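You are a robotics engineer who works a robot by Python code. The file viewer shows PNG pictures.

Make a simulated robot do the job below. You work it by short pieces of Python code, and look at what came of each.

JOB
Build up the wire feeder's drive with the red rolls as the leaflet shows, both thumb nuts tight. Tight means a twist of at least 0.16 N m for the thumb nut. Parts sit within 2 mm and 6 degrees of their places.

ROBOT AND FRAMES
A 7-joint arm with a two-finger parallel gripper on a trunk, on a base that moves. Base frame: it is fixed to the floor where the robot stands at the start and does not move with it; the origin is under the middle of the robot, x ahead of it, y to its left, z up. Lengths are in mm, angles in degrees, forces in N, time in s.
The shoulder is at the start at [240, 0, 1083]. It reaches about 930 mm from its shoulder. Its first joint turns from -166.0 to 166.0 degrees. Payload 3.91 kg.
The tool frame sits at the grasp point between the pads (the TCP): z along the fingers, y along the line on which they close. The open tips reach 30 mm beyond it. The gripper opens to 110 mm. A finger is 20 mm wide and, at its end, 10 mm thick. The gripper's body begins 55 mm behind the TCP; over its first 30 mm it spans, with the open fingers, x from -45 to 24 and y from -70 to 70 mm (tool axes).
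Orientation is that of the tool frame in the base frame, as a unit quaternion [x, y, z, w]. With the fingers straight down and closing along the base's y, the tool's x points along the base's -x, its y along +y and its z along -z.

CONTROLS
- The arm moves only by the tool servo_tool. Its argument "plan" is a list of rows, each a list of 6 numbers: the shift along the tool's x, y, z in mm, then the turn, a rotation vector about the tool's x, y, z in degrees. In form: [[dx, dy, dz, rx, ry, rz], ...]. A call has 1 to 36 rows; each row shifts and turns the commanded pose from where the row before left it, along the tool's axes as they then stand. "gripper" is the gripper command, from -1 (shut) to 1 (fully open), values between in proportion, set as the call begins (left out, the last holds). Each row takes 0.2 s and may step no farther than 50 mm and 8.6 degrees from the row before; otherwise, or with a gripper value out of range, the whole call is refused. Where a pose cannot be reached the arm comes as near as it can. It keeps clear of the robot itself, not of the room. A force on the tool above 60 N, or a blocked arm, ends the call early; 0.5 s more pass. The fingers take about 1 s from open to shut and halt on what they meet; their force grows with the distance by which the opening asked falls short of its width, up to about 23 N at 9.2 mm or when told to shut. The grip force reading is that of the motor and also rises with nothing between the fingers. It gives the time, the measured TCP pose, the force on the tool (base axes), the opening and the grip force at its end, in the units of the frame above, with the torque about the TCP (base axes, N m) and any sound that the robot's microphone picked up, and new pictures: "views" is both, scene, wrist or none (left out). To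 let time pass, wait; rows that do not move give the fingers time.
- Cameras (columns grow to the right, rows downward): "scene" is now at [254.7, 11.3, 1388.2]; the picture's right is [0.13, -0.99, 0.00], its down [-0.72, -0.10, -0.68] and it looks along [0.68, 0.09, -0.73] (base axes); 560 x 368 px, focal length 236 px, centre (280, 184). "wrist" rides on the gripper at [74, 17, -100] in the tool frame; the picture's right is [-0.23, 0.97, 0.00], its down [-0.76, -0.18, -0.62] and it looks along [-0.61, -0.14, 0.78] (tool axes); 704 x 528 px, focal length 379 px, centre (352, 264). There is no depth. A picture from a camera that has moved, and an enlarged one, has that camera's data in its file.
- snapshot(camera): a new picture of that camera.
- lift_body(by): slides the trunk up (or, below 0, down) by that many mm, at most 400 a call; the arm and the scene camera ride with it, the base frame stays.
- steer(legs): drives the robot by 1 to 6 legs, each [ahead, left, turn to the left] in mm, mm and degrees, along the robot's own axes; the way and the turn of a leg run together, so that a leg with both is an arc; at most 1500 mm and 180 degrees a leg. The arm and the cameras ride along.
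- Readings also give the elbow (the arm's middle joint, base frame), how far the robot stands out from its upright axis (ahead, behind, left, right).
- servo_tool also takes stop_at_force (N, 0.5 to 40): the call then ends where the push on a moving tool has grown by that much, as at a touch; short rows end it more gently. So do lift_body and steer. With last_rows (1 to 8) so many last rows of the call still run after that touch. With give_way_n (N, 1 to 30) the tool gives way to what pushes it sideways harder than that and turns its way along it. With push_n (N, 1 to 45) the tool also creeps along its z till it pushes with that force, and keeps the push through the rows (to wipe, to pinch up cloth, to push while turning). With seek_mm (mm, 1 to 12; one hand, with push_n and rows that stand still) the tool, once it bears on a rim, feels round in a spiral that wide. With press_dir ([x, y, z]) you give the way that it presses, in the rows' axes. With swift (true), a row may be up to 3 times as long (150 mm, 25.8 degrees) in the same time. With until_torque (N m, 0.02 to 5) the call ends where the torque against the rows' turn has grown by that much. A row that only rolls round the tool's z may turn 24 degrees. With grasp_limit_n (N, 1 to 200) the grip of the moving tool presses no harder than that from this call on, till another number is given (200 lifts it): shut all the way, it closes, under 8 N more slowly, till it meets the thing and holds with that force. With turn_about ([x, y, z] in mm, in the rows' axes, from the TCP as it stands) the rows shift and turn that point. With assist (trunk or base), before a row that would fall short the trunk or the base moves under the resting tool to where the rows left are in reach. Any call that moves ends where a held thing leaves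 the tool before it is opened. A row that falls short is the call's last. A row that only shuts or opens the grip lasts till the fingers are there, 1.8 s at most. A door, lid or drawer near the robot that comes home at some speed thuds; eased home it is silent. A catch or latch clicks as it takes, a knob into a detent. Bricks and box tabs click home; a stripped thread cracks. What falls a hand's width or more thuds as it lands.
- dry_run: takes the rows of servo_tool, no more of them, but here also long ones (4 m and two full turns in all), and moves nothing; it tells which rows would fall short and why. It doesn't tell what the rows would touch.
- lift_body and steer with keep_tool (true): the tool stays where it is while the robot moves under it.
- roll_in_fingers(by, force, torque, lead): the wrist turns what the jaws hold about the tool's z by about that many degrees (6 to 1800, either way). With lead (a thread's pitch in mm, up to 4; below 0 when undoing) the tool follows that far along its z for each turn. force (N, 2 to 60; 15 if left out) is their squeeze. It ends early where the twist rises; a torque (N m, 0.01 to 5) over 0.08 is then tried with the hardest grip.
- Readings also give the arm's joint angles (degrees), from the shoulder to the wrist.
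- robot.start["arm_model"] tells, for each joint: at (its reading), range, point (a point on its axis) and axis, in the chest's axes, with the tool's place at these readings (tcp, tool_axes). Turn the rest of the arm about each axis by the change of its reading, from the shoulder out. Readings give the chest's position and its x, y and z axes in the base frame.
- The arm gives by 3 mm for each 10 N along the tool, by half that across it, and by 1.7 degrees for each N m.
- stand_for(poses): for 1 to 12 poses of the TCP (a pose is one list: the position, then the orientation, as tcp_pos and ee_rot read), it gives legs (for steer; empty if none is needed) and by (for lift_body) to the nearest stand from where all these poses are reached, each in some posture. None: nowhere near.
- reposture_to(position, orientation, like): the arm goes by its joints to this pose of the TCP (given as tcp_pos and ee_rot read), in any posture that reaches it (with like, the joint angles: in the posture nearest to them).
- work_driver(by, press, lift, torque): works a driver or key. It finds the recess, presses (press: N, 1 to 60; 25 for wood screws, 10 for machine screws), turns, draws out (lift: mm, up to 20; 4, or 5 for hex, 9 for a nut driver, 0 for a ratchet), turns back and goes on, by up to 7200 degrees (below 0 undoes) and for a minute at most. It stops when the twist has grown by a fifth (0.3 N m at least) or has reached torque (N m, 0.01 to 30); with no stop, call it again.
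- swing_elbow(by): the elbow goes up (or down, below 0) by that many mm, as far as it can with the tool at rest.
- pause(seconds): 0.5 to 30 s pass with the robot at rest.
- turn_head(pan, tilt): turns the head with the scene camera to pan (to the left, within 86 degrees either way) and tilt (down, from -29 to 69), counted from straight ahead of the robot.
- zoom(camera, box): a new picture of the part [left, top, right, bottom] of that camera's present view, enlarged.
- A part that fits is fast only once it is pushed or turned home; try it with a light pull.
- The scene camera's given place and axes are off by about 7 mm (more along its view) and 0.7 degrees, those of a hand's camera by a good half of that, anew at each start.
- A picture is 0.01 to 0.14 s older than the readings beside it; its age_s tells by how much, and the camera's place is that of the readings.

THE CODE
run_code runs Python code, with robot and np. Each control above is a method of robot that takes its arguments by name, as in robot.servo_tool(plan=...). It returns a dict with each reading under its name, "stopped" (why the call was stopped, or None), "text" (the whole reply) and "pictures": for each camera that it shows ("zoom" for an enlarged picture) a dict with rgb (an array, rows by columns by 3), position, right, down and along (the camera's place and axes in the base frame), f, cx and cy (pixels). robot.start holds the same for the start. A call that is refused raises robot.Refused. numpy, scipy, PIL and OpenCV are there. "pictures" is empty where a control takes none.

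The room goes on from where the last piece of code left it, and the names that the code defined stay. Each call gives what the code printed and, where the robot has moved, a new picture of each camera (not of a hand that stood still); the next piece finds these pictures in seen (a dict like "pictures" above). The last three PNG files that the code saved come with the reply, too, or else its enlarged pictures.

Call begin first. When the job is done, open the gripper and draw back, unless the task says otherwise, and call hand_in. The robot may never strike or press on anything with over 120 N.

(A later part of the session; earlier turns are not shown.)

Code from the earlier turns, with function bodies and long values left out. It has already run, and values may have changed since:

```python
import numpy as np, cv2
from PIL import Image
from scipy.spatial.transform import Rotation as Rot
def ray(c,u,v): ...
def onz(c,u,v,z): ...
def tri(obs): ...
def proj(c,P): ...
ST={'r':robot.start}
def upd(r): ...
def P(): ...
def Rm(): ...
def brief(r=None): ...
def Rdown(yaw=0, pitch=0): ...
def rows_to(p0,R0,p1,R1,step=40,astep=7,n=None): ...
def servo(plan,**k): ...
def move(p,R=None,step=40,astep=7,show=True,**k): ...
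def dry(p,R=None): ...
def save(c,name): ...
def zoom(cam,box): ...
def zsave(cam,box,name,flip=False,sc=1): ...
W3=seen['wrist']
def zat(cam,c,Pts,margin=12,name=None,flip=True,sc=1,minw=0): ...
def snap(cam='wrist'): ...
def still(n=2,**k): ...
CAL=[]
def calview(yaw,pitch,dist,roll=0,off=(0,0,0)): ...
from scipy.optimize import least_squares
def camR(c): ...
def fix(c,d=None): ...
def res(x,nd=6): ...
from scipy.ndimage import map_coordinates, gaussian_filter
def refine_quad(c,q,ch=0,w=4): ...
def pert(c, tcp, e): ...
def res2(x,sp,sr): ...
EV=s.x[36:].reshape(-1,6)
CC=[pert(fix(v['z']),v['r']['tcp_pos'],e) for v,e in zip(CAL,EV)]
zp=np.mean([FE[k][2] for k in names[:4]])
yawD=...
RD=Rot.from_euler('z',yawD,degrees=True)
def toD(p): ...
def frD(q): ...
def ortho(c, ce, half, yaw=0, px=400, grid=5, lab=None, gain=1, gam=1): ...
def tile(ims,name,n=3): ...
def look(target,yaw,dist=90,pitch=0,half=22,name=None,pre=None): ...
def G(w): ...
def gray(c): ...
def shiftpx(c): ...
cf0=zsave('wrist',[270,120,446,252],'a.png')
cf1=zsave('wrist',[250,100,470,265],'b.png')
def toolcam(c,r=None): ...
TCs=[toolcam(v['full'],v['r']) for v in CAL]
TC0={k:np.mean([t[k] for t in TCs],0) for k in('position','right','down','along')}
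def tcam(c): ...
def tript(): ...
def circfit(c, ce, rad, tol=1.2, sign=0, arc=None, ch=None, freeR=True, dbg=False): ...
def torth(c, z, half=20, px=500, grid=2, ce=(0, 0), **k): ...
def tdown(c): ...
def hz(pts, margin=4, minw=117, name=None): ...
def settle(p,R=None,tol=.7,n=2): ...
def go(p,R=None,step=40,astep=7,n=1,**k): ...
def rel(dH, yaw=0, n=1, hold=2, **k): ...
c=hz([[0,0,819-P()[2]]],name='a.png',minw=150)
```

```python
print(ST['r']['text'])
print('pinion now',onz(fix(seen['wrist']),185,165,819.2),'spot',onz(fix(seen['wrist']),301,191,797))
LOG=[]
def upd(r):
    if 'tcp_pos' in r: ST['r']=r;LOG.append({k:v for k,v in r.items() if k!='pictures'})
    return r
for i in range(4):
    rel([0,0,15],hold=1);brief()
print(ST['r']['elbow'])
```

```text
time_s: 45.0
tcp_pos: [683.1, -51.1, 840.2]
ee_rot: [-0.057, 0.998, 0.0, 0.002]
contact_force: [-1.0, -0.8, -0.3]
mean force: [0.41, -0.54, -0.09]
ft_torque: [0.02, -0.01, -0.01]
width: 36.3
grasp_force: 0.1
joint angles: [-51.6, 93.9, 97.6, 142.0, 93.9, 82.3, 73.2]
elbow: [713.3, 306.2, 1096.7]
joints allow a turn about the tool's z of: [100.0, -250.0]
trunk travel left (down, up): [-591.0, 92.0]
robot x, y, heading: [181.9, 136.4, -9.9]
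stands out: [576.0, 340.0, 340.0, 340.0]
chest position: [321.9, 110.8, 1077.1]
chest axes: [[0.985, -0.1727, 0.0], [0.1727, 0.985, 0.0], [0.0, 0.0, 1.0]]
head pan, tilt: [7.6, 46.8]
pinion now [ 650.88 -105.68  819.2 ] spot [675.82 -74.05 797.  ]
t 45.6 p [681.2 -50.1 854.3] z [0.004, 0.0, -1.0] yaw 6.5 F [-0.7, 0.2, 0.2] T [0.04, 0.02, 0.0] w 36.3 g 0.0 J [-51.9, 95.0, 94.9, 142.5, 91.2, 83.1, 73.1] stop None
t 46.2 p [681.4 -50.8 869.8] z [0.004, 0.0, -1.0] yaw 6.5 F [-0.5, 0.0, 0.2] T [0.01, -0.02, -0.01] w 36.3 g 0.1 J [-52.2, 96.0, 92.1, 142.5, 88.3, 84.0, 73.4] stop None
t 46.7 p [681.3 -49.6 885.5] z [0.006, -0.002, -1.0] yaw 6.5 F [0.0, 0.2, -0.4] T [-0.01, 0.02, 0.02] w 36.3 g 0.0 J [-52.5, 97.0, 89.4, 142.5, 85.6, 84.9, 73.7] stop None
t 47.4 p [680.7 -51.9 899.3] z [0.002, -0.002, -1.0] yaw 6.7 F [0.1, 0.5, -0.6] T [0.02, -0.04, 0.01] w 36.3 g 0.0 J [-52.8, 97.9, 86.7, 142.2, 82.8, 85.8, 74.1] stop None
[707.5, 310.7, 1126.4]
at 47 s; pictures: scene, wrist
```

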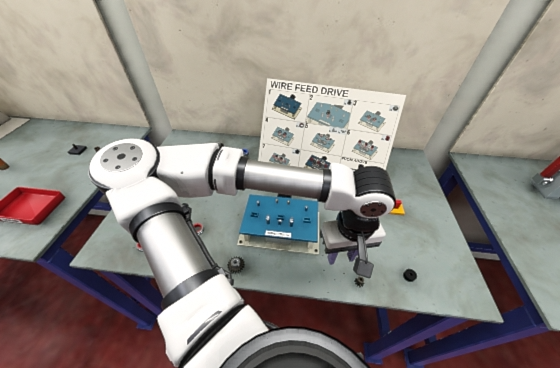

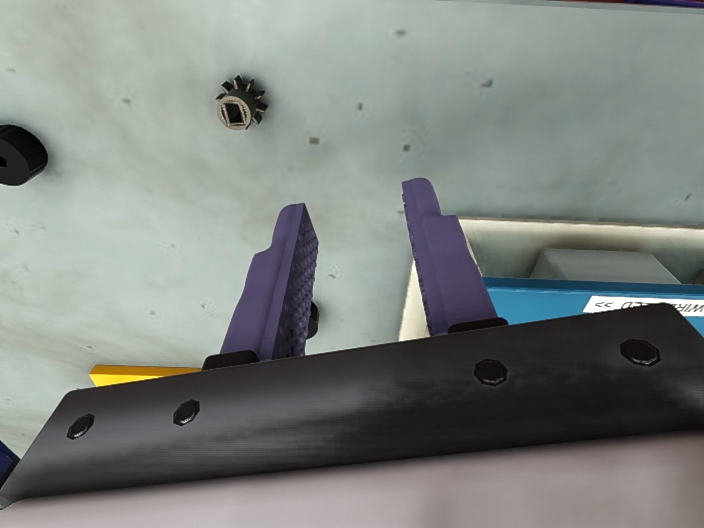

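```python
go([665,-106,945],Rdown(6.8))
n0=len(LOG)
go([665,-106,895],Rdown(6.8),step=15,stop_at_force=5)
for l in LOG[n0:]: brief(l)
pp=np.array([651,-105.7,819.2])
c=snap();PV=[fix(zat('wrist',fix(c),[pp],minw=117,name='a.png',flip=False))]
dry(pp+[0,0,75],Rdown(70))
```

```text
t 49.5 p [ 665.3 -105.8  944.1] z [-0.004, -0.0, -1.0] yaw 7.0 F [-0.2, 0.6, 0.6] T [0.0, 0.0, -0.01] w 36.3 g 0.1 J [-41.7, 101.7, 80.3, 137.7, 74.7, 87.7, 66.4] stop None
t 53.1 p [ 665.1 -106.   895.1] z [0.006, 0.0, -1.0] yaw 6.3 F [-0.5, 0.6, 1.2] T [0.04, 0.0, 0.04] w 36.3 g 0.1 J [-41.0, 99.0, 88.6, 139.4, 83.4, 84.1, 65.4] stop None
t 51.9 p [ 666.1 -106.5  896.7] z [-0.004, -0.0, -1.0] yaw 6.9 F [0.4, 0.8, 0.0] T [-0.03, -0.01, 0.0] w 36.3 g 0.0 J [-40.9, 99.0, 88.3, 138.8, 82.6, 84.3, 65.5] stop None
t 52.4 p [ 666.2 -106.5  896.8] z [-0.004, -0.0, -1.0] yaw 7.0 F [0.2, 0.4, -0.5] T [0.0, 0.01, -0.01] w 36.3 g 0.1 J [-41.0, 99.0, 88.3, 138.8, 82.6, 84.3, 65.5] stop None
t 53.1 p [ 665.1 -106.   895.1] z [0.006, 0.0, -1.0] yaw 6.3 F [-0.5, 0.6, 1.2] T [0.04, 0.0, 0.04] w 36.3 g 0.1 J [-41.0, 99.0, 88.6, 139.4, 83.4, 84.1, 65.4] stop None
every row is in reach
at 53 s; pictures: scene, wrist, a.png
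```

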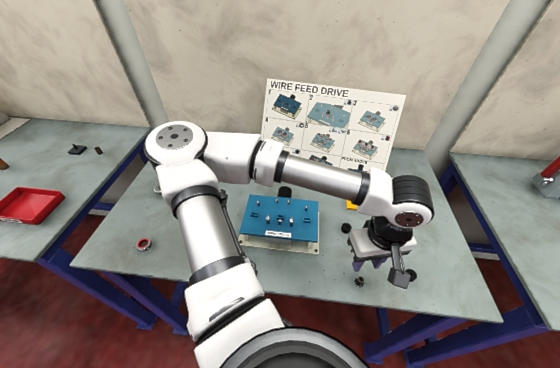

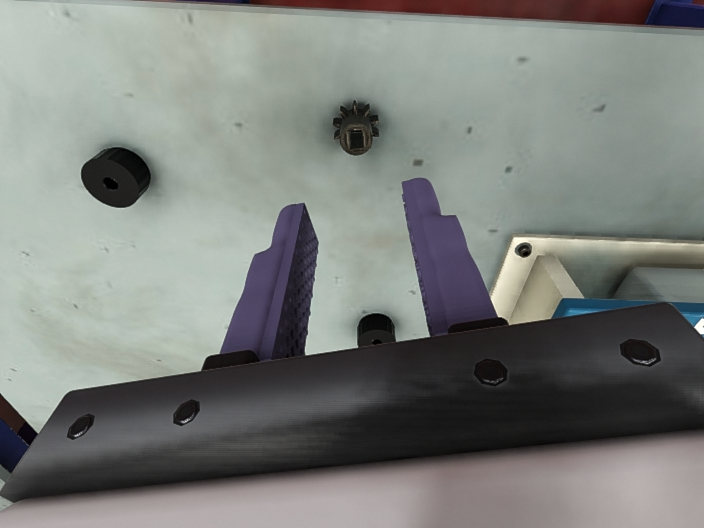

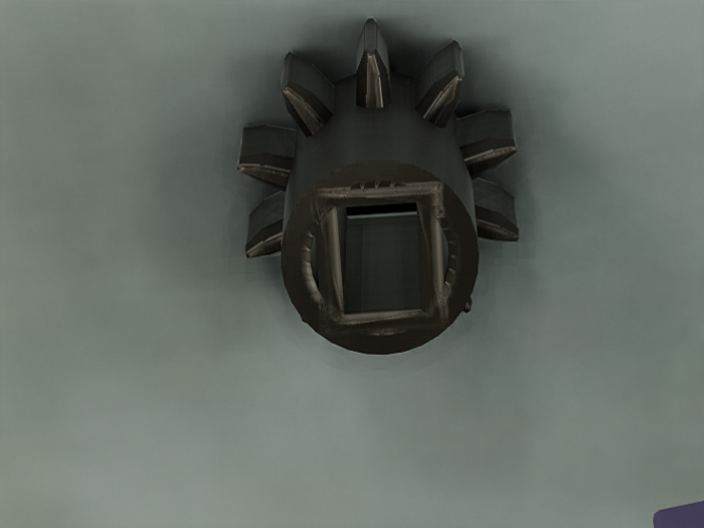

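```python
pt,r_,inl=circfit(PV[0],onz(PV[0],380,257,819.2),7.6,1.0,sign=1);print(pt,r_,inl)
Image.fromarray(ortho(PV[0],pt,12,0,720,2,gam=.6)).save('a.png')
```

```text
[ 650.91 -103.27  819.2 ] 7.71 0.72
at 53 s; pictures: a.png
```

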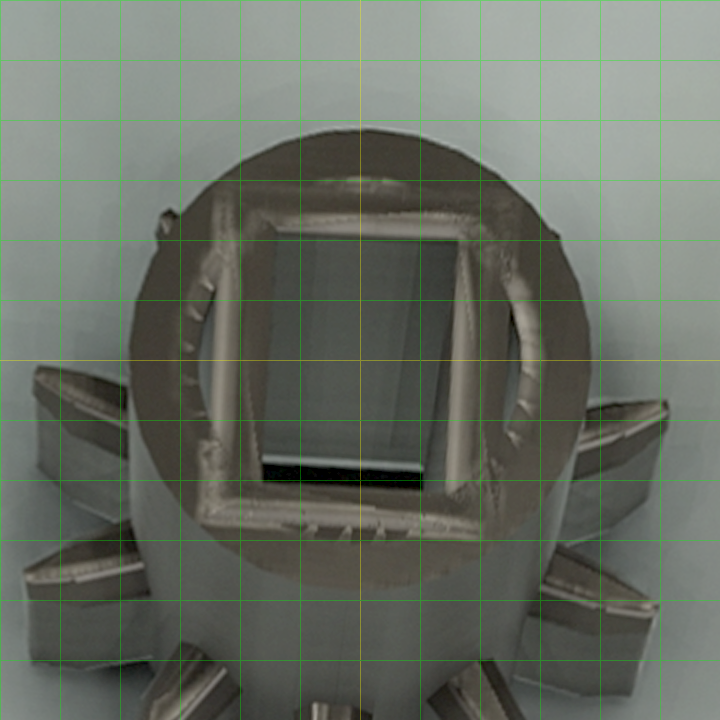

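```python
def findH(zworld,rad,guess=(0,0),tol=2.5,sign=1,name=None,half=15,gam=.6,**k):
    zz=zworld-P()[2]
    c=hz([[guess[0]+a,guess[1]+b,zz] for a in(-half*.8,half*.8) for b in(-half*.8,half*.8)])
    ce,r_,inl=circfit(tdown(c),[guess[0],guess[1],zz],rad,tol,sign=sign,**k)
    print('  in hand frame',ce,'r',r_,'inl',inl)
    if name:
        im=ortho(tdown(c),[guess[0],guess[1],zz],half,0,600,2,gam=gam)
        sc=300/half;cv2.circle(im,(int(300-(ce[1]-guess[1])*sc),int(300-(ce[0]-guess[0])*sc)),int(r_*sc),(255,0,0),1);Image.fromarray(im).save(name)
    return ce,r_,inl,c
go([651,-103.3,860],Rdown(-2.5),step=10)
ce,r_,inl,c=findH(819.2,7.7,name='a.png')
if inl>.5 and np.linalg.norm(ce[:2])<4:
    rel([ce[0],ce[1],838.5-P()[2]],n=3,stop_at_force=5);brief()
    ce,r_,inl,c=findH(819.2,7.7,name='b.png')
```

```text
t 55.6 p [ 648.9 -104.2  860.2] z [-0.006, 0.0, -1.0] yaw -2.6 F [-0.3, -1.3, -0.8] T [0.03, 0.0, 0.02] w 36.3 g 0.1 J [-39.8, 96.6, 94.5, 141.3, 89.0, 81.9, 71.6] stop None
  in hand frame [  2.5   0.3 -41. ] r 7.74 inl 0.62
t 57.0 p [ 651.8 -104.9  836.3] z [-0.006, 0.0, -1.0] yaw -2.6 F [0.2, -0.1, -1.1] T [-0.01, 0.03, -0.02] w 36.3 g 0.0 J [-39.2, 95.2, 98.4, 140.6, 92.8, 80.5, 71.5] stop None
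  in hand frame [ -0.75   1.44 -17.1 ] r 7.66 inl 0.91
at 57 s; pictures: scene, wrist, a.png, b.png
```

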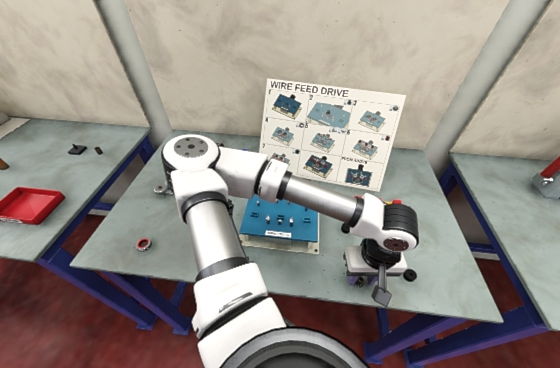

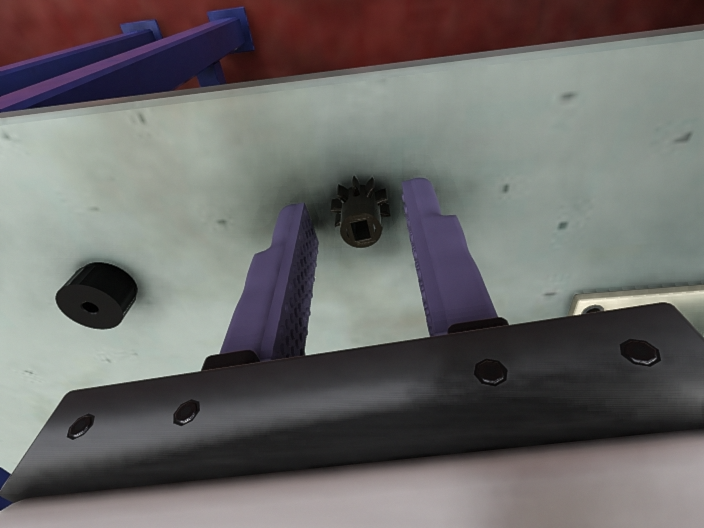

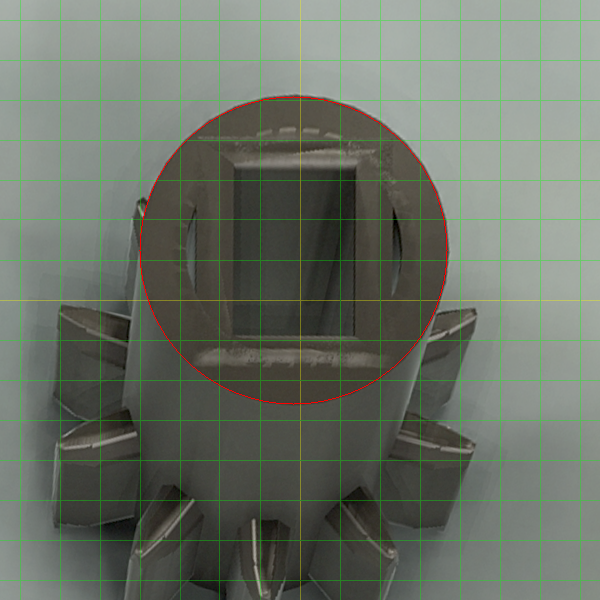

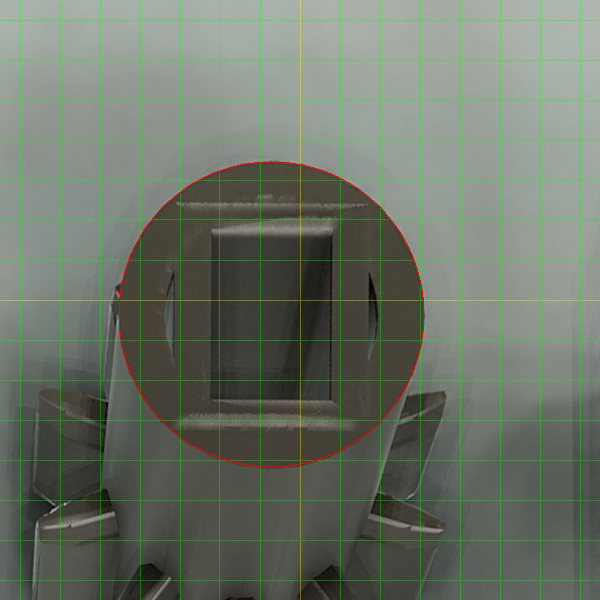

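```python
rel([-0.4,1.3,0.8]);brief()
ce,r_,inl,c=findH(819.2,7.7)
servo([[0]*6]*2,gripper=G(20))
servo([[0]*6]*3,gripper=-1);brief();zg=P()[2]
ce,r_,inl,c=findH(819.2,7.7,name='a.png')
rel([0,0,30],n=3);brief()
ce,r_,inl,c=findH(P()[2]-18.3,7.7,name='b.png')
```

```text
t 57.7 p [ 652.2 -102.5  838.8] z [-0.006, 0.0, -1.0] yaw -2.6 F [-0.1, 0.1, 0.6] T [-0.05, -0.01, -0.02] w 36.3 g 0.0 J [-39.5, 95.3, 98.2, 140.7, 92.6, 80.5, 71.6] stop None
  in hand frame [  0.08  -0.13 -19.6 ] r 7.74 inl 0.93
t 60.1 p [ 653.1 -103.5  839.9] z [-0.006, 0.0, -1.0] yaw -2.6 F [-0.2, 0.1, 3.6] T [0.0, 0.02, -0.03] w 14.1 g 20.9 J [-39.5, 95.4, 98.2, 140.8, 92.6, 80.6, 71.6] stop None
  in hand frame [  0.2   -0.08 -20.7 ] r 7.76 inl 0.66
t 61.2 p [ 651.  -104.7  869. ] z [-0.006, 0.0, -1.0] yaw -2.6 F [0.3, 0.2, -0.6] T [0.0, 0.01, -0.03] w 14.1 g 21.6 J [-40.0, 97.4, 93.0, 141.1, 87.3, 82.2, 72.0] stop None
  in hand frame [ -0.96   0.23 -18.3 ] r 7.27 inl 0.37
at 61 s; pictures: scene, wrist, a.png, b.png
```

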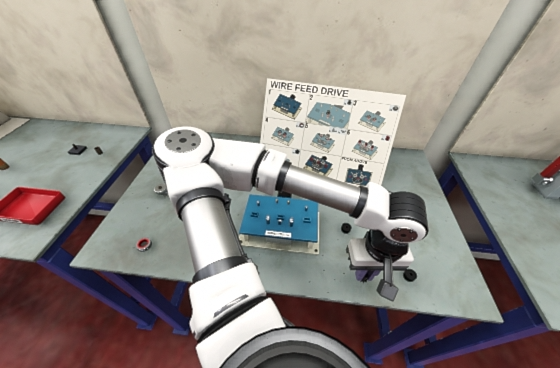

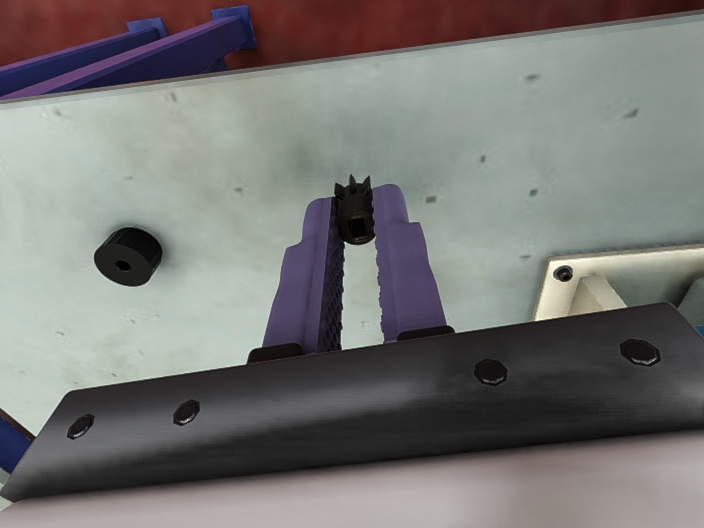

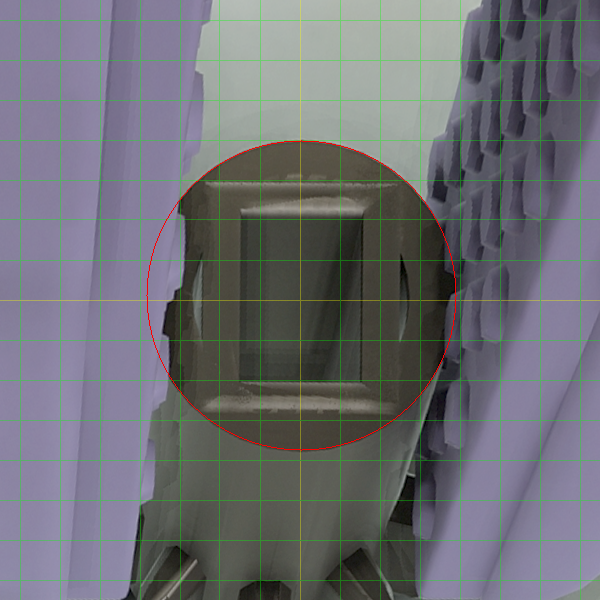

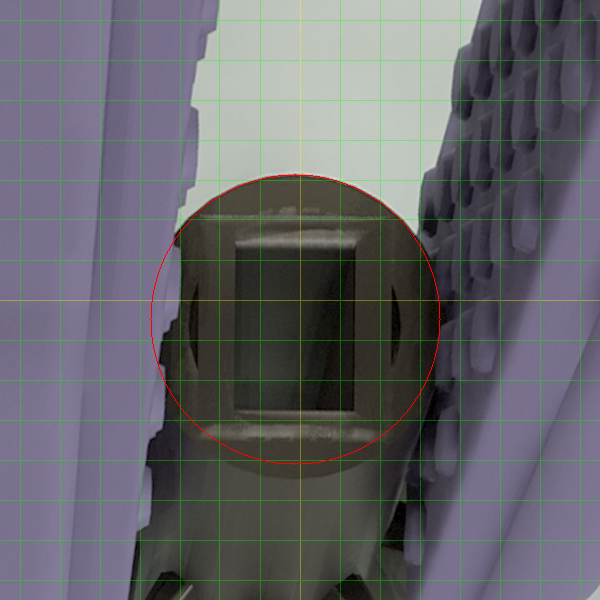

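```python
CF=[pert(fix(v['full']),v['r']['tcp_pos'],e) for v,e in zip(CAL,EV)]
for nm,obs in dict(FR=[(0,178,97)],FL=[(0,524,1),(5,454,265),(6,276,272)],BR=[(0,260,262)],BL=[(5,276,296),(6,114,112)],FR2=[(6,572,106)]).items():
    print(nm,[toD(onz(CF[i],u,v,zp)) for i,u,v in obs])
for i,u,v in((0,590,245),(1,597,251),(2,625,278),(3,505,92),(4,630,404),(5,460,481),(6,249,323)): print('sL',toD(onz(CC[i],u,v,zp+7)))
for i,u,v in((0,63,367),(1,44,380),(2,40,408),(3,164,451),(4,152,189),(6,636,67)): print('sR',toD(onz(CC[i],u,v,zp+7)))
tile([ortho(CC[i],frD([19.2,y,7]),15,yawD,330,5) for i,y in ((0,72),(1,72),(3,72),(0,-72),(4,-72),(6,-72))],'b.png')
Image.fromarray(ortho(CF[0],frD([20,0,0]),115,yawD,920,10)).save('a.png')
```

```text
FR [array([-38.04, -98.36,   0.  ])]
FL [array([-37.95,  99.7 ,   0.  ]), array([-37.2 ,  99.02,   0.  ]), array([-35.96,  98.78,   0.  ])]
BR [array([ 90.34, -98.94,   0.  ])]
BL [array([90.43, 97.6 ,  0.  ]), array([92.19, 97.89,  0.  ])]
FR2 [array([-36.32, -99.36,   0.  ])]
sL [19.55 70.8   7.  ]
sL [19.51 70.94  7.  ]
sL [19.94 70.98  7.  ]
sL [19.21 70.51  7.  ]
sL [18.04 72.14  7.  ]
sL [19.15 70.01  7.  ]
sL [20.48 70.45  7.  ]
sR [ 19.41 -70.28   7.  ]
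sR [ 19.4  -69.98   7.  ]
sR [ 19.97 -70.7    7.  ]
sR [ 19.9  -70.82   7.  ]
sR [ 19.17 -70.38   7.  ]
sR [ 18.87 -70.84   7.  ]
at 61 s; pictures: b.png, a.png
```

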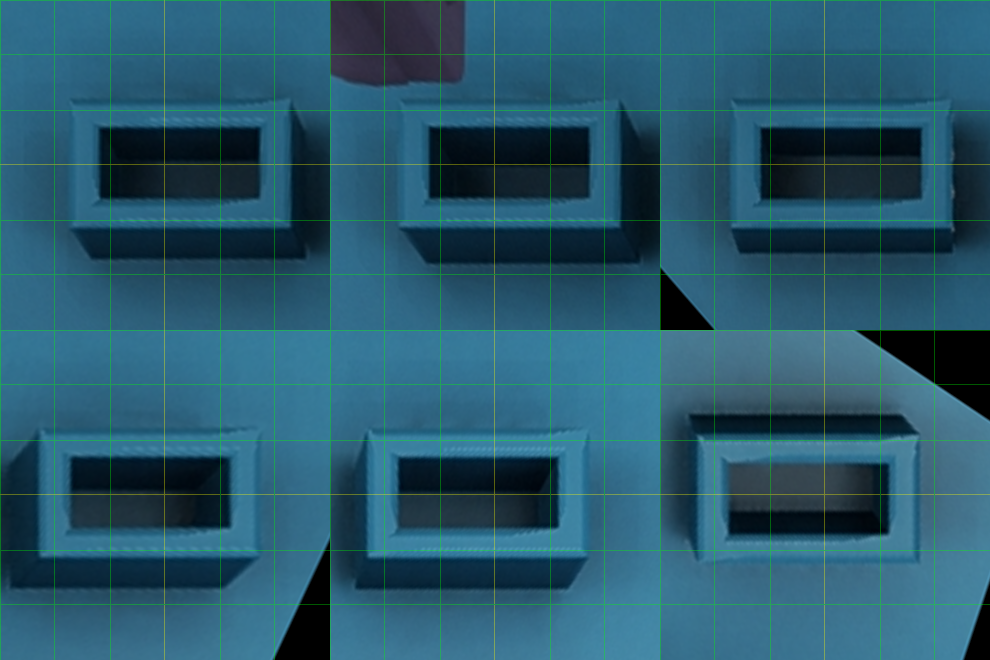

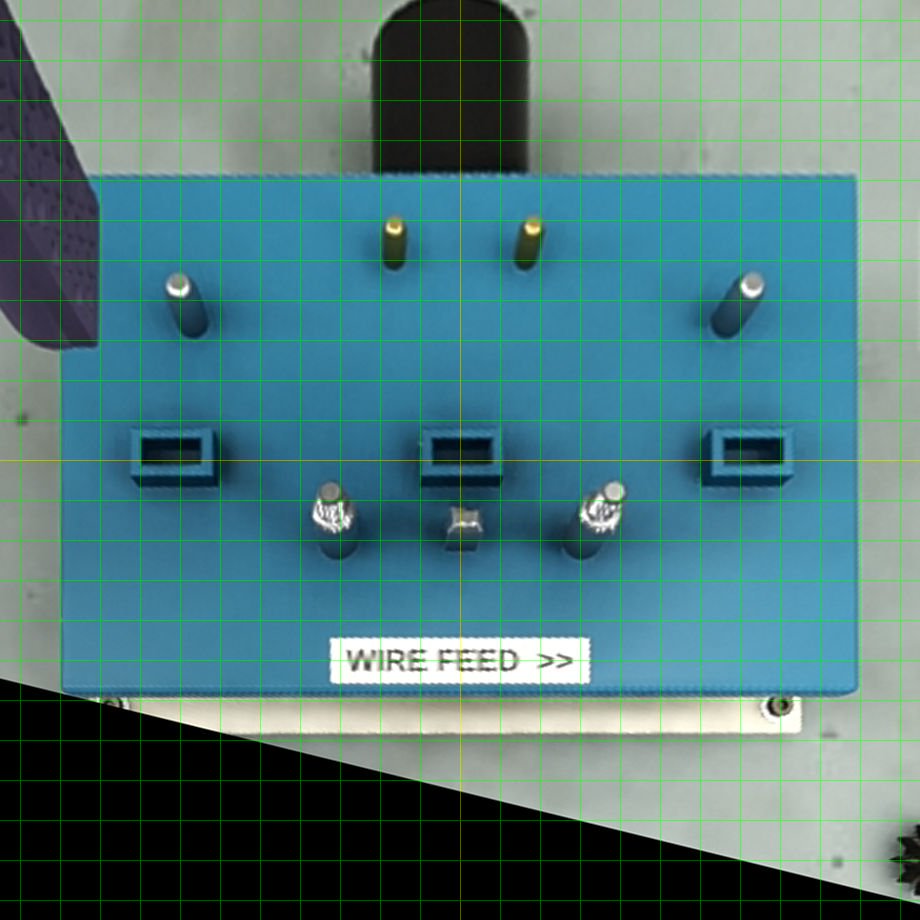

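```python
def rect_edges(x0,x1,y0,y1,z,sp):
    Ps=[];Ns=[]
    for x,n in((x0,-1),(x1,1)):
        for y in np.arange(y0+.8,y1-.7,sp):Ps.append([x,y,z]);Ns.append([n,0,0])
    for y,n in((y0,-1),(y1,1)):
        for x in np.arange(x0+.8,x1-.7,min(sp,.7)):Ps.append([x,y,z]);Ns.append([0,n,0])
    return np.array(Ps,float),np.array(Ns,float)
MODEL={'label':(*rect_edges(-35.8,-24.57,-32.27,32.27,0,1.5),'lab')}
for nm,y in(('sM',0),('sL',70.5),('sR',-70.5)): MODEL[nm]=(*rect_edges(19.3-3.3,19.3+3.3,y-7.33,y+7.33,7,.7),'sock')
FULL=dict(f=378.8,cx=352.,cy=264.)
HF=Rot.from_quat([0,1,0,0])   # hand frame H -> tool frame (its own inverse)
def camD(c,pos,R):
    # camera in the drive frame, given the hand pose (H) in the drive frame
    o=tdown(c);o['position']=pos+R.apply(o['position'])
    for k in('right','down','along'):o[k]=R.apply(o[k])
    return o
def priorD():
    return toD(P()),RD.inv()*Rm()*HF
def locate(use=None,name=None,verbose=True,tol0=2.6):
    p0,R0=priorD();use=use or list(MODEL);Z={}
    for nm in use:
        Ps,Ns,kind=MODEL[nm];uv=proj(camD(FULL,p0,R0),Ps)
        ok=(uv[:,0]>5)&(uv[:,0]<699)&(uv[:,1]>5)&(uv[:,1]<380)
        if ok.mean()>.3: Z[nm]=zat('wrist',camD(FULL,p0,R0),Ps[ok],10,minw=117)
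    x=np.zeros(6)
    pose=lambda x:(p0+x[:3],Rot.from_rotvec(np.radians(x[3:]))*R0)
    for tol in(tol0,1.3,.7,.4):
        data=[]
        for nm,c in Z.items():
            Ps,Ns,kind=MODEL[nm];cd=camD(c,*pose(x));im=gaussian_filter(np.asarray(c['rgb']).astype(float),(1,1,0))
            k=np.linspace(-tol,tol,int(tol*40)+1)
            def samp(k):
                uv=proj(cd,(Ps[:,None]+Ns[:,None]*k[None,:,None]).reshape(-1,3))
                return np.stack([map_coordinates(im[...,j],[uv[:,1]-.5,uv[:,0]-.5],order=1,cval=np.nan) for j in range(3)],-1).reshape(len(Ps),len(k),3)
            v=samp(k)
            g=-np.gradient(v[...,0],axis=1) if kind=='lab' else np.gradient(v[...,2],axis=1)
            g=np.nan_to_num(g,nan=-99);j=g.argmax(1);s_=k[j]
            Pe=Ps+Ns*s_[:,None];uv=proj(cd,Pe)
            def col(off):
                q=proj(cd,Pe+Ns*off);return np.stack([map_coordinates(im[...,j],[q[:,1]-.5,q[:,0]-.5],order=1,cval=0) for j in range(3)],-1)
            o=col(.5);i=col(-.5)
            blue=(o[:,2]>1.35*o[:,0])&(o[:,1]>1.2*o[:,0])&(o[:,2]>25)
            good=blue&(j>0)&(j<len(k)-1)&((i[:,0]>1.6*o[:,0])&(i[:,0]>80) if kind=='lab' else (i[:,2]<.75*o[:,2]))
            if good.sum()>4:
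                T=np.cross([0,0,1],Ns[good]);a=proj(cd,Ps[good]+T*.5)-proj(cd,Ps[good]-T*.5);sc=np.linalg.norm(a,axis=1)
                n2=np.stack([-a[:,1],a[:,0]],1)/sc[:,None]**2
                data.append((nm,c,Ps[good],uv[good],n2))
        def f(x):
            out=[np.sum((proj(camD(c,*pose(x)),Pm)-uv)*n2,1)/.25 for nm,c,Pm,uv,n2 in data]
            r=np.concatenate(out) if out else np.zeros(0)
            sc=max(tol*.8,.6);r=np.sign(r)*sc*np.sqrt(np.log1p((r/sc)**2))
            return np.r_[r,x[:3]/.8,x[3:]/.17]
        s=least_squares(f,x);x=s.x
    p,R=pose(x);eul=R.as_rotvec(degrees=True)
    yaw=np.degrees(np.arctan2(*R.apply([1,0,0])[[1,0]]));up=R.apply([0,0,1])
    if verbose: print('  loc',p,'yaw %.2f'%yaw,'lean',np.degrees(up[:2]),'corr',x,{d[0]:len(d[2]) for d in data},'rms %.2f'%(np.sqrt(np.mean(s.fun[:-6]**2))*.25 if data else -1))
    if name:
        ims=[]
        for nm,c in Z.items():
            im=np.asarray(c['rgb']).astype(np.uint8).copy()
            for u in proj(camD(c,p,R),MODEL[nm][0]):cv2.circle(im,(int(u[0]),int(u[1])),2,(255,0,0),-1)
            ims.append(cv2.resize(im,(480,360),interpolation=cv2.INTER_AREA))
        tile(ims,name,2)
    return p,R
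def RinD(yaw): return Rdown(yaw+yawD)
go([660,-90,960],step=30)
go(frD([0,0,85]),RinD(90),step=30)
p,R=locate(name='a.png')
```

```text
t 63.6 p [660.4 -90.8 962.2] z [-0.006, 0.0, -1.0] yaw -2.6 F [0.4, -0.3, -0.3] T [-0.02, 0.03, 0.0] w 14.1 g 21.6 J [-44.9, 102.7, 76.8, 139.2, 71.5, 88.7, 77.1] stop None
t 67.1 p [785.8  84.2 946.1] z [0.006, -0.0, -1.0] yaw 80.7 F [0.1, 0.2, -0.1] T [0.02, 0.01, 0.02] w 14.1 g 21.6 J [-74.8, 103.9, 85.2, 129.5, 76.5, 84.7, 34.7] stop None
  loc [-0.82  0.45 84.62] yaw 89.96 lean [-0.01  0.08] corr [-0.24  0.57 -0.46 -0.11  0.31 -0.02] {'label': 114, 'sM': 52, 'sL': 47, 'sR': 34} rms 0.06
at 67 s; pictures: scene, wrist, a.png
```

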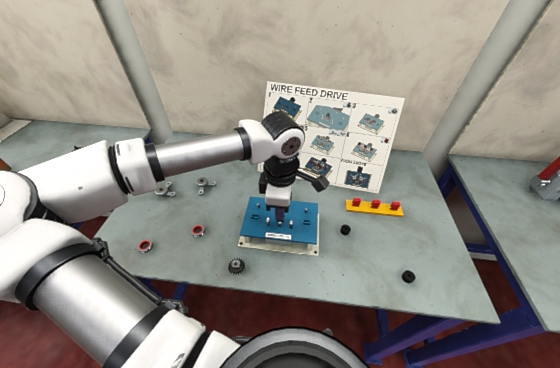

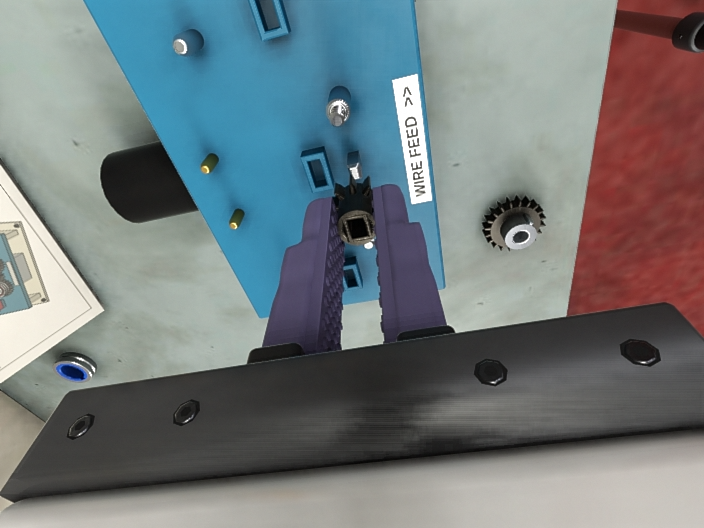

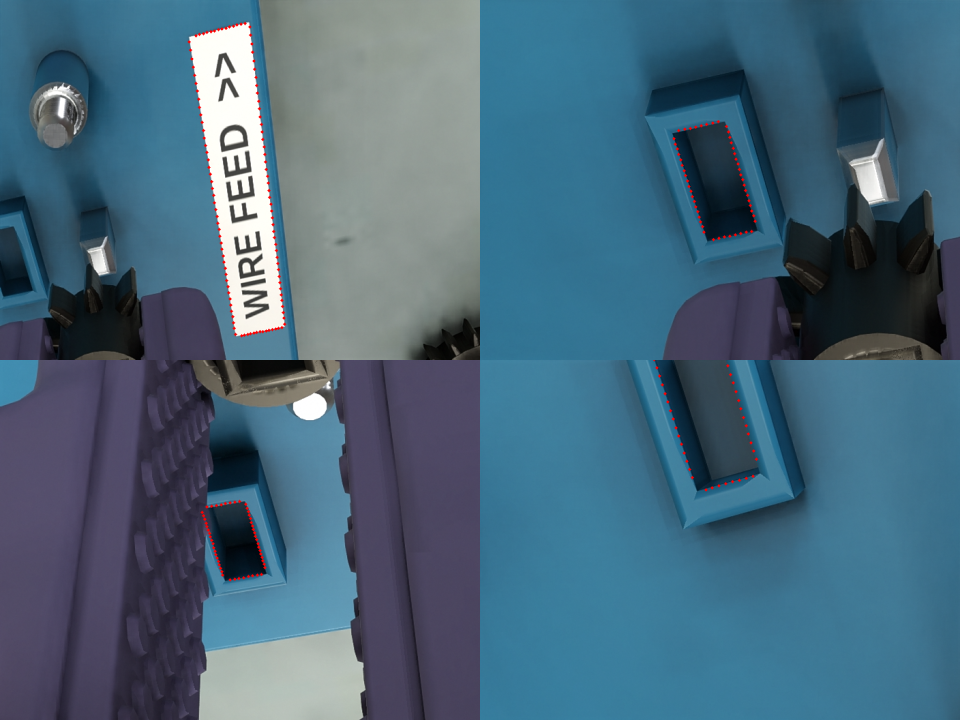

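```python
def align(tgt,partH,yaw,tol=.3,n=5,use=None,level=True,ztol=1.5,Rpart=None):
    # put the point partH (hand frame) on tgt (drive frame), hand upright with the given yaw
    for i in range(n+1):
        p,R=locate(use)
        q=p+R.apply(partH);e=np.array(tgt,float)-q
        Rt=Rot.from_euler('z',yaw,degrees=True)
        if Rpart is not None: Rt=Rt*Rpart.inv()
        ea=np.degrees((R.inv()*Rt).as_rotvec())
        print('  err',e,'ang',ea)
        okang=abs(ea[2])<.6 and (np.linalg.norm(ea[:2])<.5 or not level)
        if (np.linalg.norm(e[:2])<tol and abs(e[2])<ztol and okang) or i==n: break
        Rn=R if okang else Rt
        pn=np.array(tgt,float)-Rn.apply(partH)
        if abs(e[2])<ztol: pn[2]=p[2]
        rows=rows_to(p,R*HF,pn,Rn*HF,8,4)
        r=servo(rows+[[0]*6]*2,**({'stop_at_force':4} if e[2]<-ztol else {}))
        if r['stopped']: brief();break
    return p,R,e
pinH=np.array([-.2,.05,-42])
p,R,e=align([0,0,20],pinH,90)
ce,r_,inl,c=findH(P()[2]-20,7.7,name='a.png',tol=.8,freeR=False,arc=[(-50,50),(140,220)],sign=0)
def szoom(pt,w=94,name='b.png',sc=1.5):
    c=snap('scene');return zat('scene',c,[pt],minw=w,name=name,flip=False,sc=sc)
szoom(frD([0,0,20]))
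```

```text
loc [-0.82  0.44 84.6 ] yaw 89.96 lean [-0.01  0.07] corr [-0.24  0.56 -0.48 -0.1   0.31 -0.02] {'label': 114, 'sM': 52, 'sL': 47, 'sR': 34} rms 0.06
  err [  0.86  -0.19 -22.6 ] ang [ 0.01 -0.07  0.04]
  loc [-0.75 -0.18 62.15] yaw 89.94 lean [-0.09  0.11] corr [ 0.9  -0.39 -0.32 -0.14  0.23 -0.04] {'label': 111, 'sM': 34, 'sL': 50, 'sR': 40} rms 0.06
  err [ 0.73  0.46 -0.16] ang [ 0.09 -0.11  0.06]
  loc [ 0.44 -0.03 62.08] yaw 89.93 lean [-0.02  0.1 ] corr [-0.89 -0.63 -0.9  -0.13  0.3  -0.04] {'label': 112, 'sM': 32, 'sL': 54, 'sR': 39} rms 0.06
  err [-0.4   0.31 -0.08] ang [ 0.02 -0.1   0.07]
  loc [ 0.38 -0.03 62.03] yaw 89.94 lean [-0.03  0.1 ] corr [-0.86 -0.61 -0.95 -0.13  0.3  -0.03] {'label': 112, 'sM': 32, 'sL': 54, 'sR': 39} rms 0.06
  err [-0.35  0.31 -0.03] ang [ 0.03 -0.1   0.06]
  loc [-0.51  0.91 62.83] yaw 89.97 lean [0.56 0.11] corr [-0.52  1.54 -0.65 -0.17  0.31 -0.01] {'label': 111, 'sM': 37, 'sL': 46, 'sR': 37} rms 0.06
  err [ 0.97 -0.63 -0.83] ang [-0.56 -0.11  0.03]
  loc [ 0.71  1.06 62.7 ] yaw 89.94 lean [-0.22  0.07] corr [ 0.38  0.52 -0.08 -0.11  0.27 -0.04] {'label': 113, 'sM': 38, 'sL': 54, 'sR': 35} rms 0.06
  err [-0.82 -0.8  -0.7 ] ang [ 0.22 -0.07  0.06]
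  in hand frame [ -0.26   0.08 -20.  ] r 7.7 inl 0.75
at 72 s; pictures: scene, wrist, a.png, b.png
```

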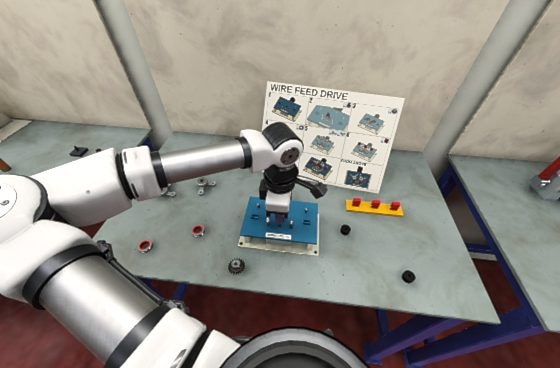

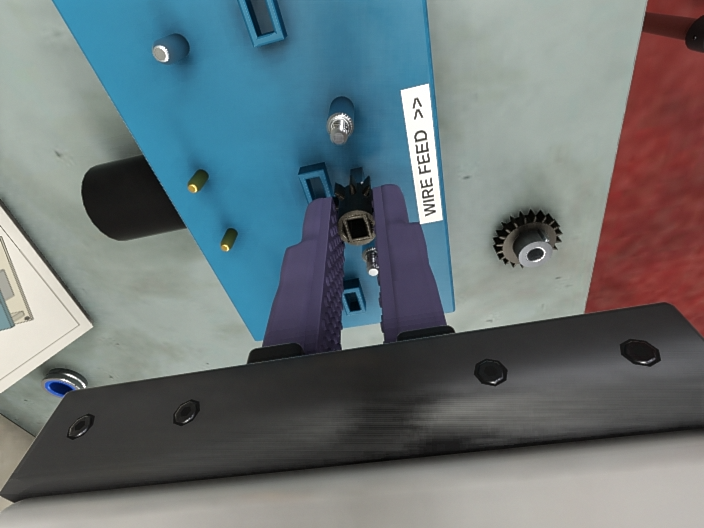

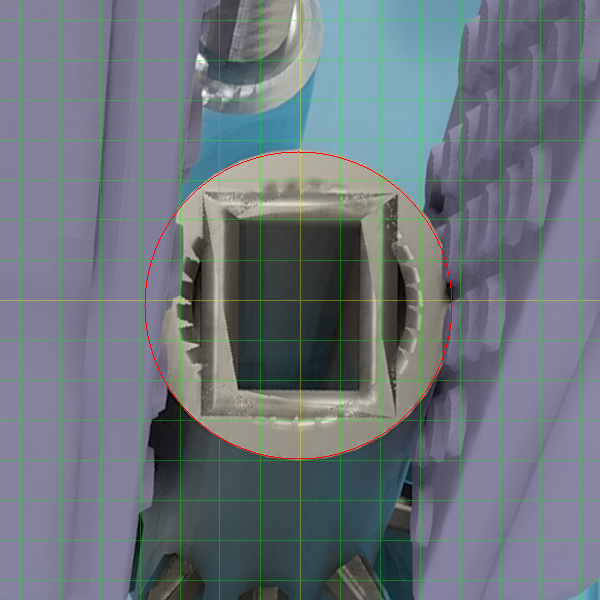

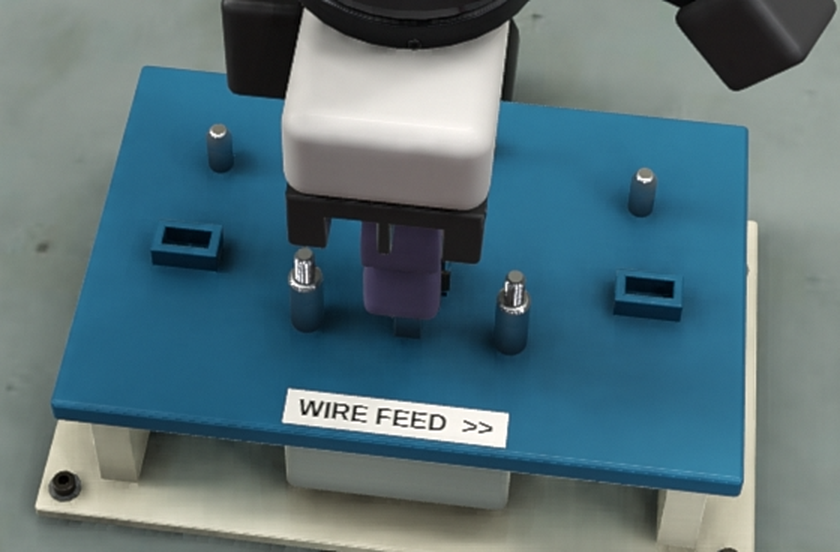

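```python
def align(tgt,partH,yaw,tol=.5,n=6,use=None,level=True,ztol=1.5,Rpart=None,vb=False):
    for i in range(n+1):
        p,R=locate(use,verbose=vb or i==0)
        q=p+R.apply(partH);e=np.array(tgt,float)-q
        Rt=Rot.from_euler('z',yaw,degrees=True)
        if Rpart is not None: Rt=Rt*Rpart.inv()
        ea=np.degrees((R.inv()*Rt).as_rotvec())
        print('  err',e,'ang',ea)
        okang=abs(ea[2])<.7 and (np.linalg.norm(ea[:2])<.7 or not level)
        if (np.linalg.norm(e[:2])<tol and abs(e[2])<ztol and okang) or i==n: break
        Rn=R if okang else Rt
        g=1 if np.linalg.norm(e[:2])>2 else .65
        pn=q+e*[g,g,1 if abs(e[2])>=ztol else 0]-Rn.apply(partH)
        rows=rows_to(p,R*HF,pn,Rn*HF,8,4)
        r=servo(rows+[[0]*6]*2,**({'stop_at_force':4} if e[2]<-ztol else {}))
        if r['stopped']: brief();break
    return p,R,e
def down(d,f=5,step=1.5,**k):
    n=int(np.ceil(d/step));r=servo([[0,0,d/n,0,0,0]]*n+[[0]*6]*2,stop_at_force=f,**k);brief();snd(r);return r
def snd(r):
    ex=[l for l in r['text'].split('\n') if not any(l.startswith(k) for k in('time_s','tcp_pos','ee_rot','contact_force','ft_torque','width','grasp_force','joint','elbow','trunk','robot x','stands','chest','head','at '))]
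    if ex: print('   >',' | '.join(ex))
def where(partH,use=None):
    p,R=locate(use);print('  part at',p+R.apply(partH));return p+R.apply(partH)
p,R,e=align([0,0,20],pinH,90)
if np.linalg.norm(e[:2])<.8:
    down(10);where(pinH)
```

```text
loc [ 0.7   1.05 62.71] yaw 89.94 lean [-0.22  0.07] corr [ 0.37  0.52 -0.07 -0.11  0.26 -0.04] {'label': 113, 'sM': 37, 'sL': 54, 'sR': 35} rms 0.06
  err [-0.82 -0.8  -0.71] ang [ 0.22 -0.07  0.06]
  err [ 0.18  0.32 -0.62] ang [ 0.21 -0.08  0.07]
t 74.1 p [786.2  83.5 919.2] z [0.008, -0.001, -1.0] yaw 80.7 F [-0.4, -0.6, 0.8] T [0.01, -0.04, -0.03] w 14.1 g 22.2 J [-74.1, 102.3, 89.0, 130.1, 80.4, 82.6, 33.8] stop stopped in row 6: the force on the tool changed by as much as was asked; the commanded pose now lies on the row's line, as far along as the tool got
   > stopped in row 6: the force on the tool changed by as much as was asked; the commanded pose now lies on the row's line, as far along as the tool got
  loc [ 0.06 -0.78 57.39] yaw 89.92 lean [-0.21  0.08] corr [ 0.12 -0.03 -0.79 -0.12  0.27 -0.05] {'label': 109, 'sM': 25, 'sL': 54, 'sR': 41} rms 0.06
  part at [ 0.16 -1.04 15.39]
at 74 s; pictures: scene, wrist, 194_zoom.png, 195_zoom.png, 196_zoom.png
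```

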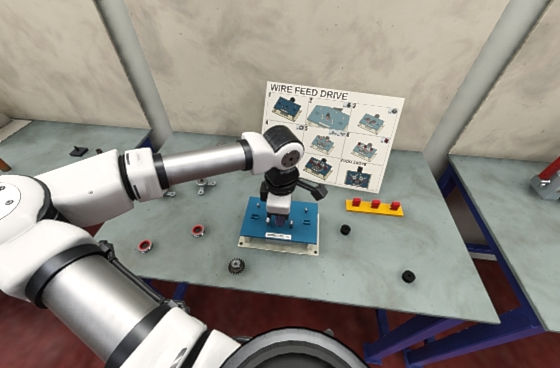

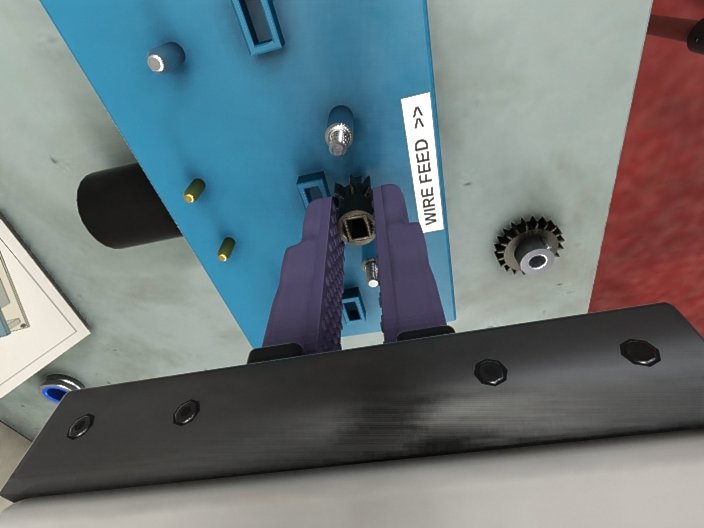

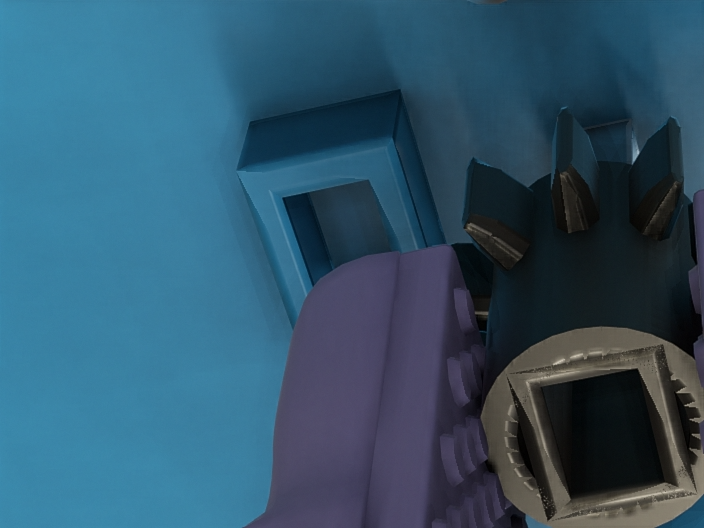

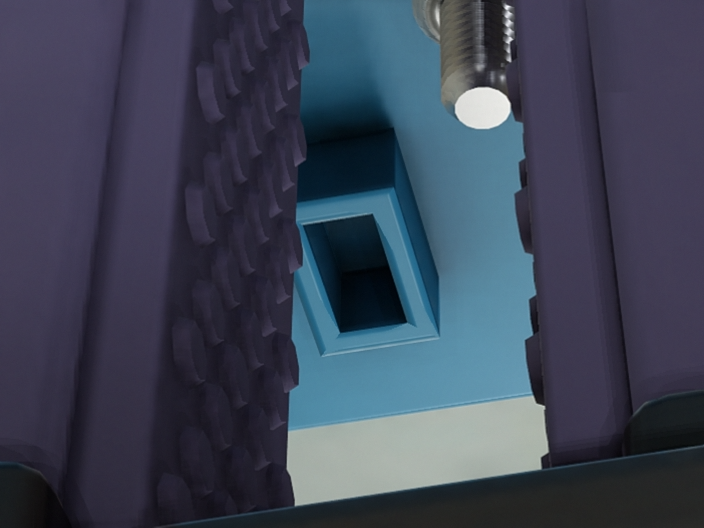

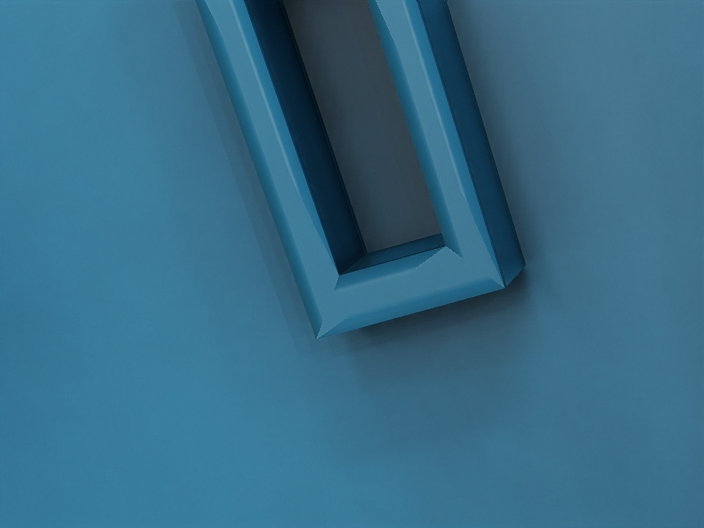

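```python
def tiny(): Image.new('RGB',(8,8)).save('z.png')
rel([0.9,0.1,0]);brief();where(pinH)
down(7,f=6);q=where(pinH)
tiny()
```

```text
t 74.7 p [786.2  83.5 919.2] z [0.008, -0.001, -1.0] yaw 80.7 F [1.0, -0.9, 0.7] T [0.0, 0.0, 0.03] w 14.1 g 21.5 J [-74.1, 102.3, 89.0, 130.1, 80.4, 82.6, 33.8] stop None
  loc [ 0.06 -0.78 57.42] yaw 89.93 lean [-0.21  0.09] corr [ 0.13 -0.04 -0.76 -0.13  0.28 -0.05] {'label': 109, 'sM': 25, 'sL': 54, 'sR': 41} rms 0.07
  part at [ 0.16 -1.05 15.42]
t 76.3 p [786.5  84.8 911.8] z [0.008, -0.001, -1.0] yaw 80.7 F [1.2, -0.8, -0.8] T [-0.03, 0.01, 0.0] w 14.1 g 21.7 J [-74.2, 101.9, 90.0, 130.2, 81.4, 82.1, 33.9] stop None
   > mean force: [-0.05, 0.53, 0.03]
  loc [ 0.07  0.86 50.38] yaw 89.93 lean [-0.2   0.06] corr [ 0.05  0.27 -0.4  -0.1   0.29 -0.05] {'label': 108, 'sM': 23, 'sL': 53, 'sR': 38} rms 0.06
  part at [0.16 0.61 8.38]
at 76 s; pictures: scene, wrist, z.png
```

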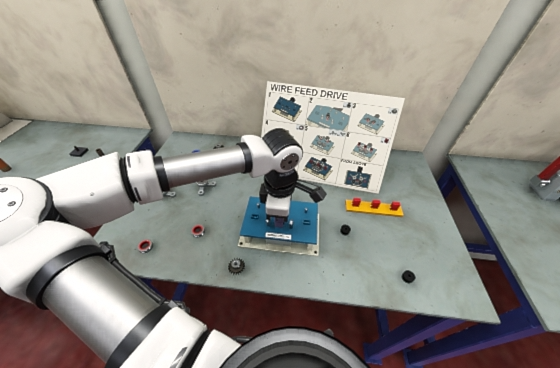

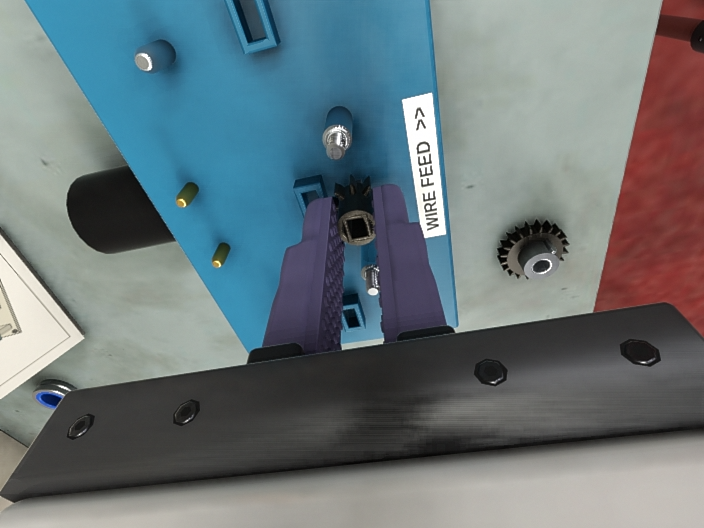

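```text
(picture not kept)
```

```python
down(11,f=7);q=where(pinH)
ce,r_,inl,c=findH(P()[2]-20,7.7,name='a.png',tol=1.2,freeR=False,arc=[(-50,50),(140,220)],sign=0)
```

```text
t 78.5 p [787.   85.2 901.7] z [0.009, 0.002, -1.0] yaw 80.7 F [1.3, 2.7, 3.1] T [0.06, -0.04, 0.01] w 14.1 g 21.4 J [-73.8, 101.4, 91.5, 130.3, 82.8, 81.5, 33.5] stop None
   > mean force: [0.59, 3.35, 3.37]
  loc [ 0.09  0.78 40.36] yaw 89.96 lean [-0.19 -0.09] corr [-0.36 -0.28 -0.32 -0.11  0.29 -0.01] {'label': 104, 'sM': 14, 'sL': 49, 'sR': 40} rms 0.06
  part at [ 0.18  0.64 -1.64]
  in hand frame [ -0.24   0.08 -20.  ] r 7.7 inl 0.93
at 79 s; pictures: scene, wrist, a.png
```

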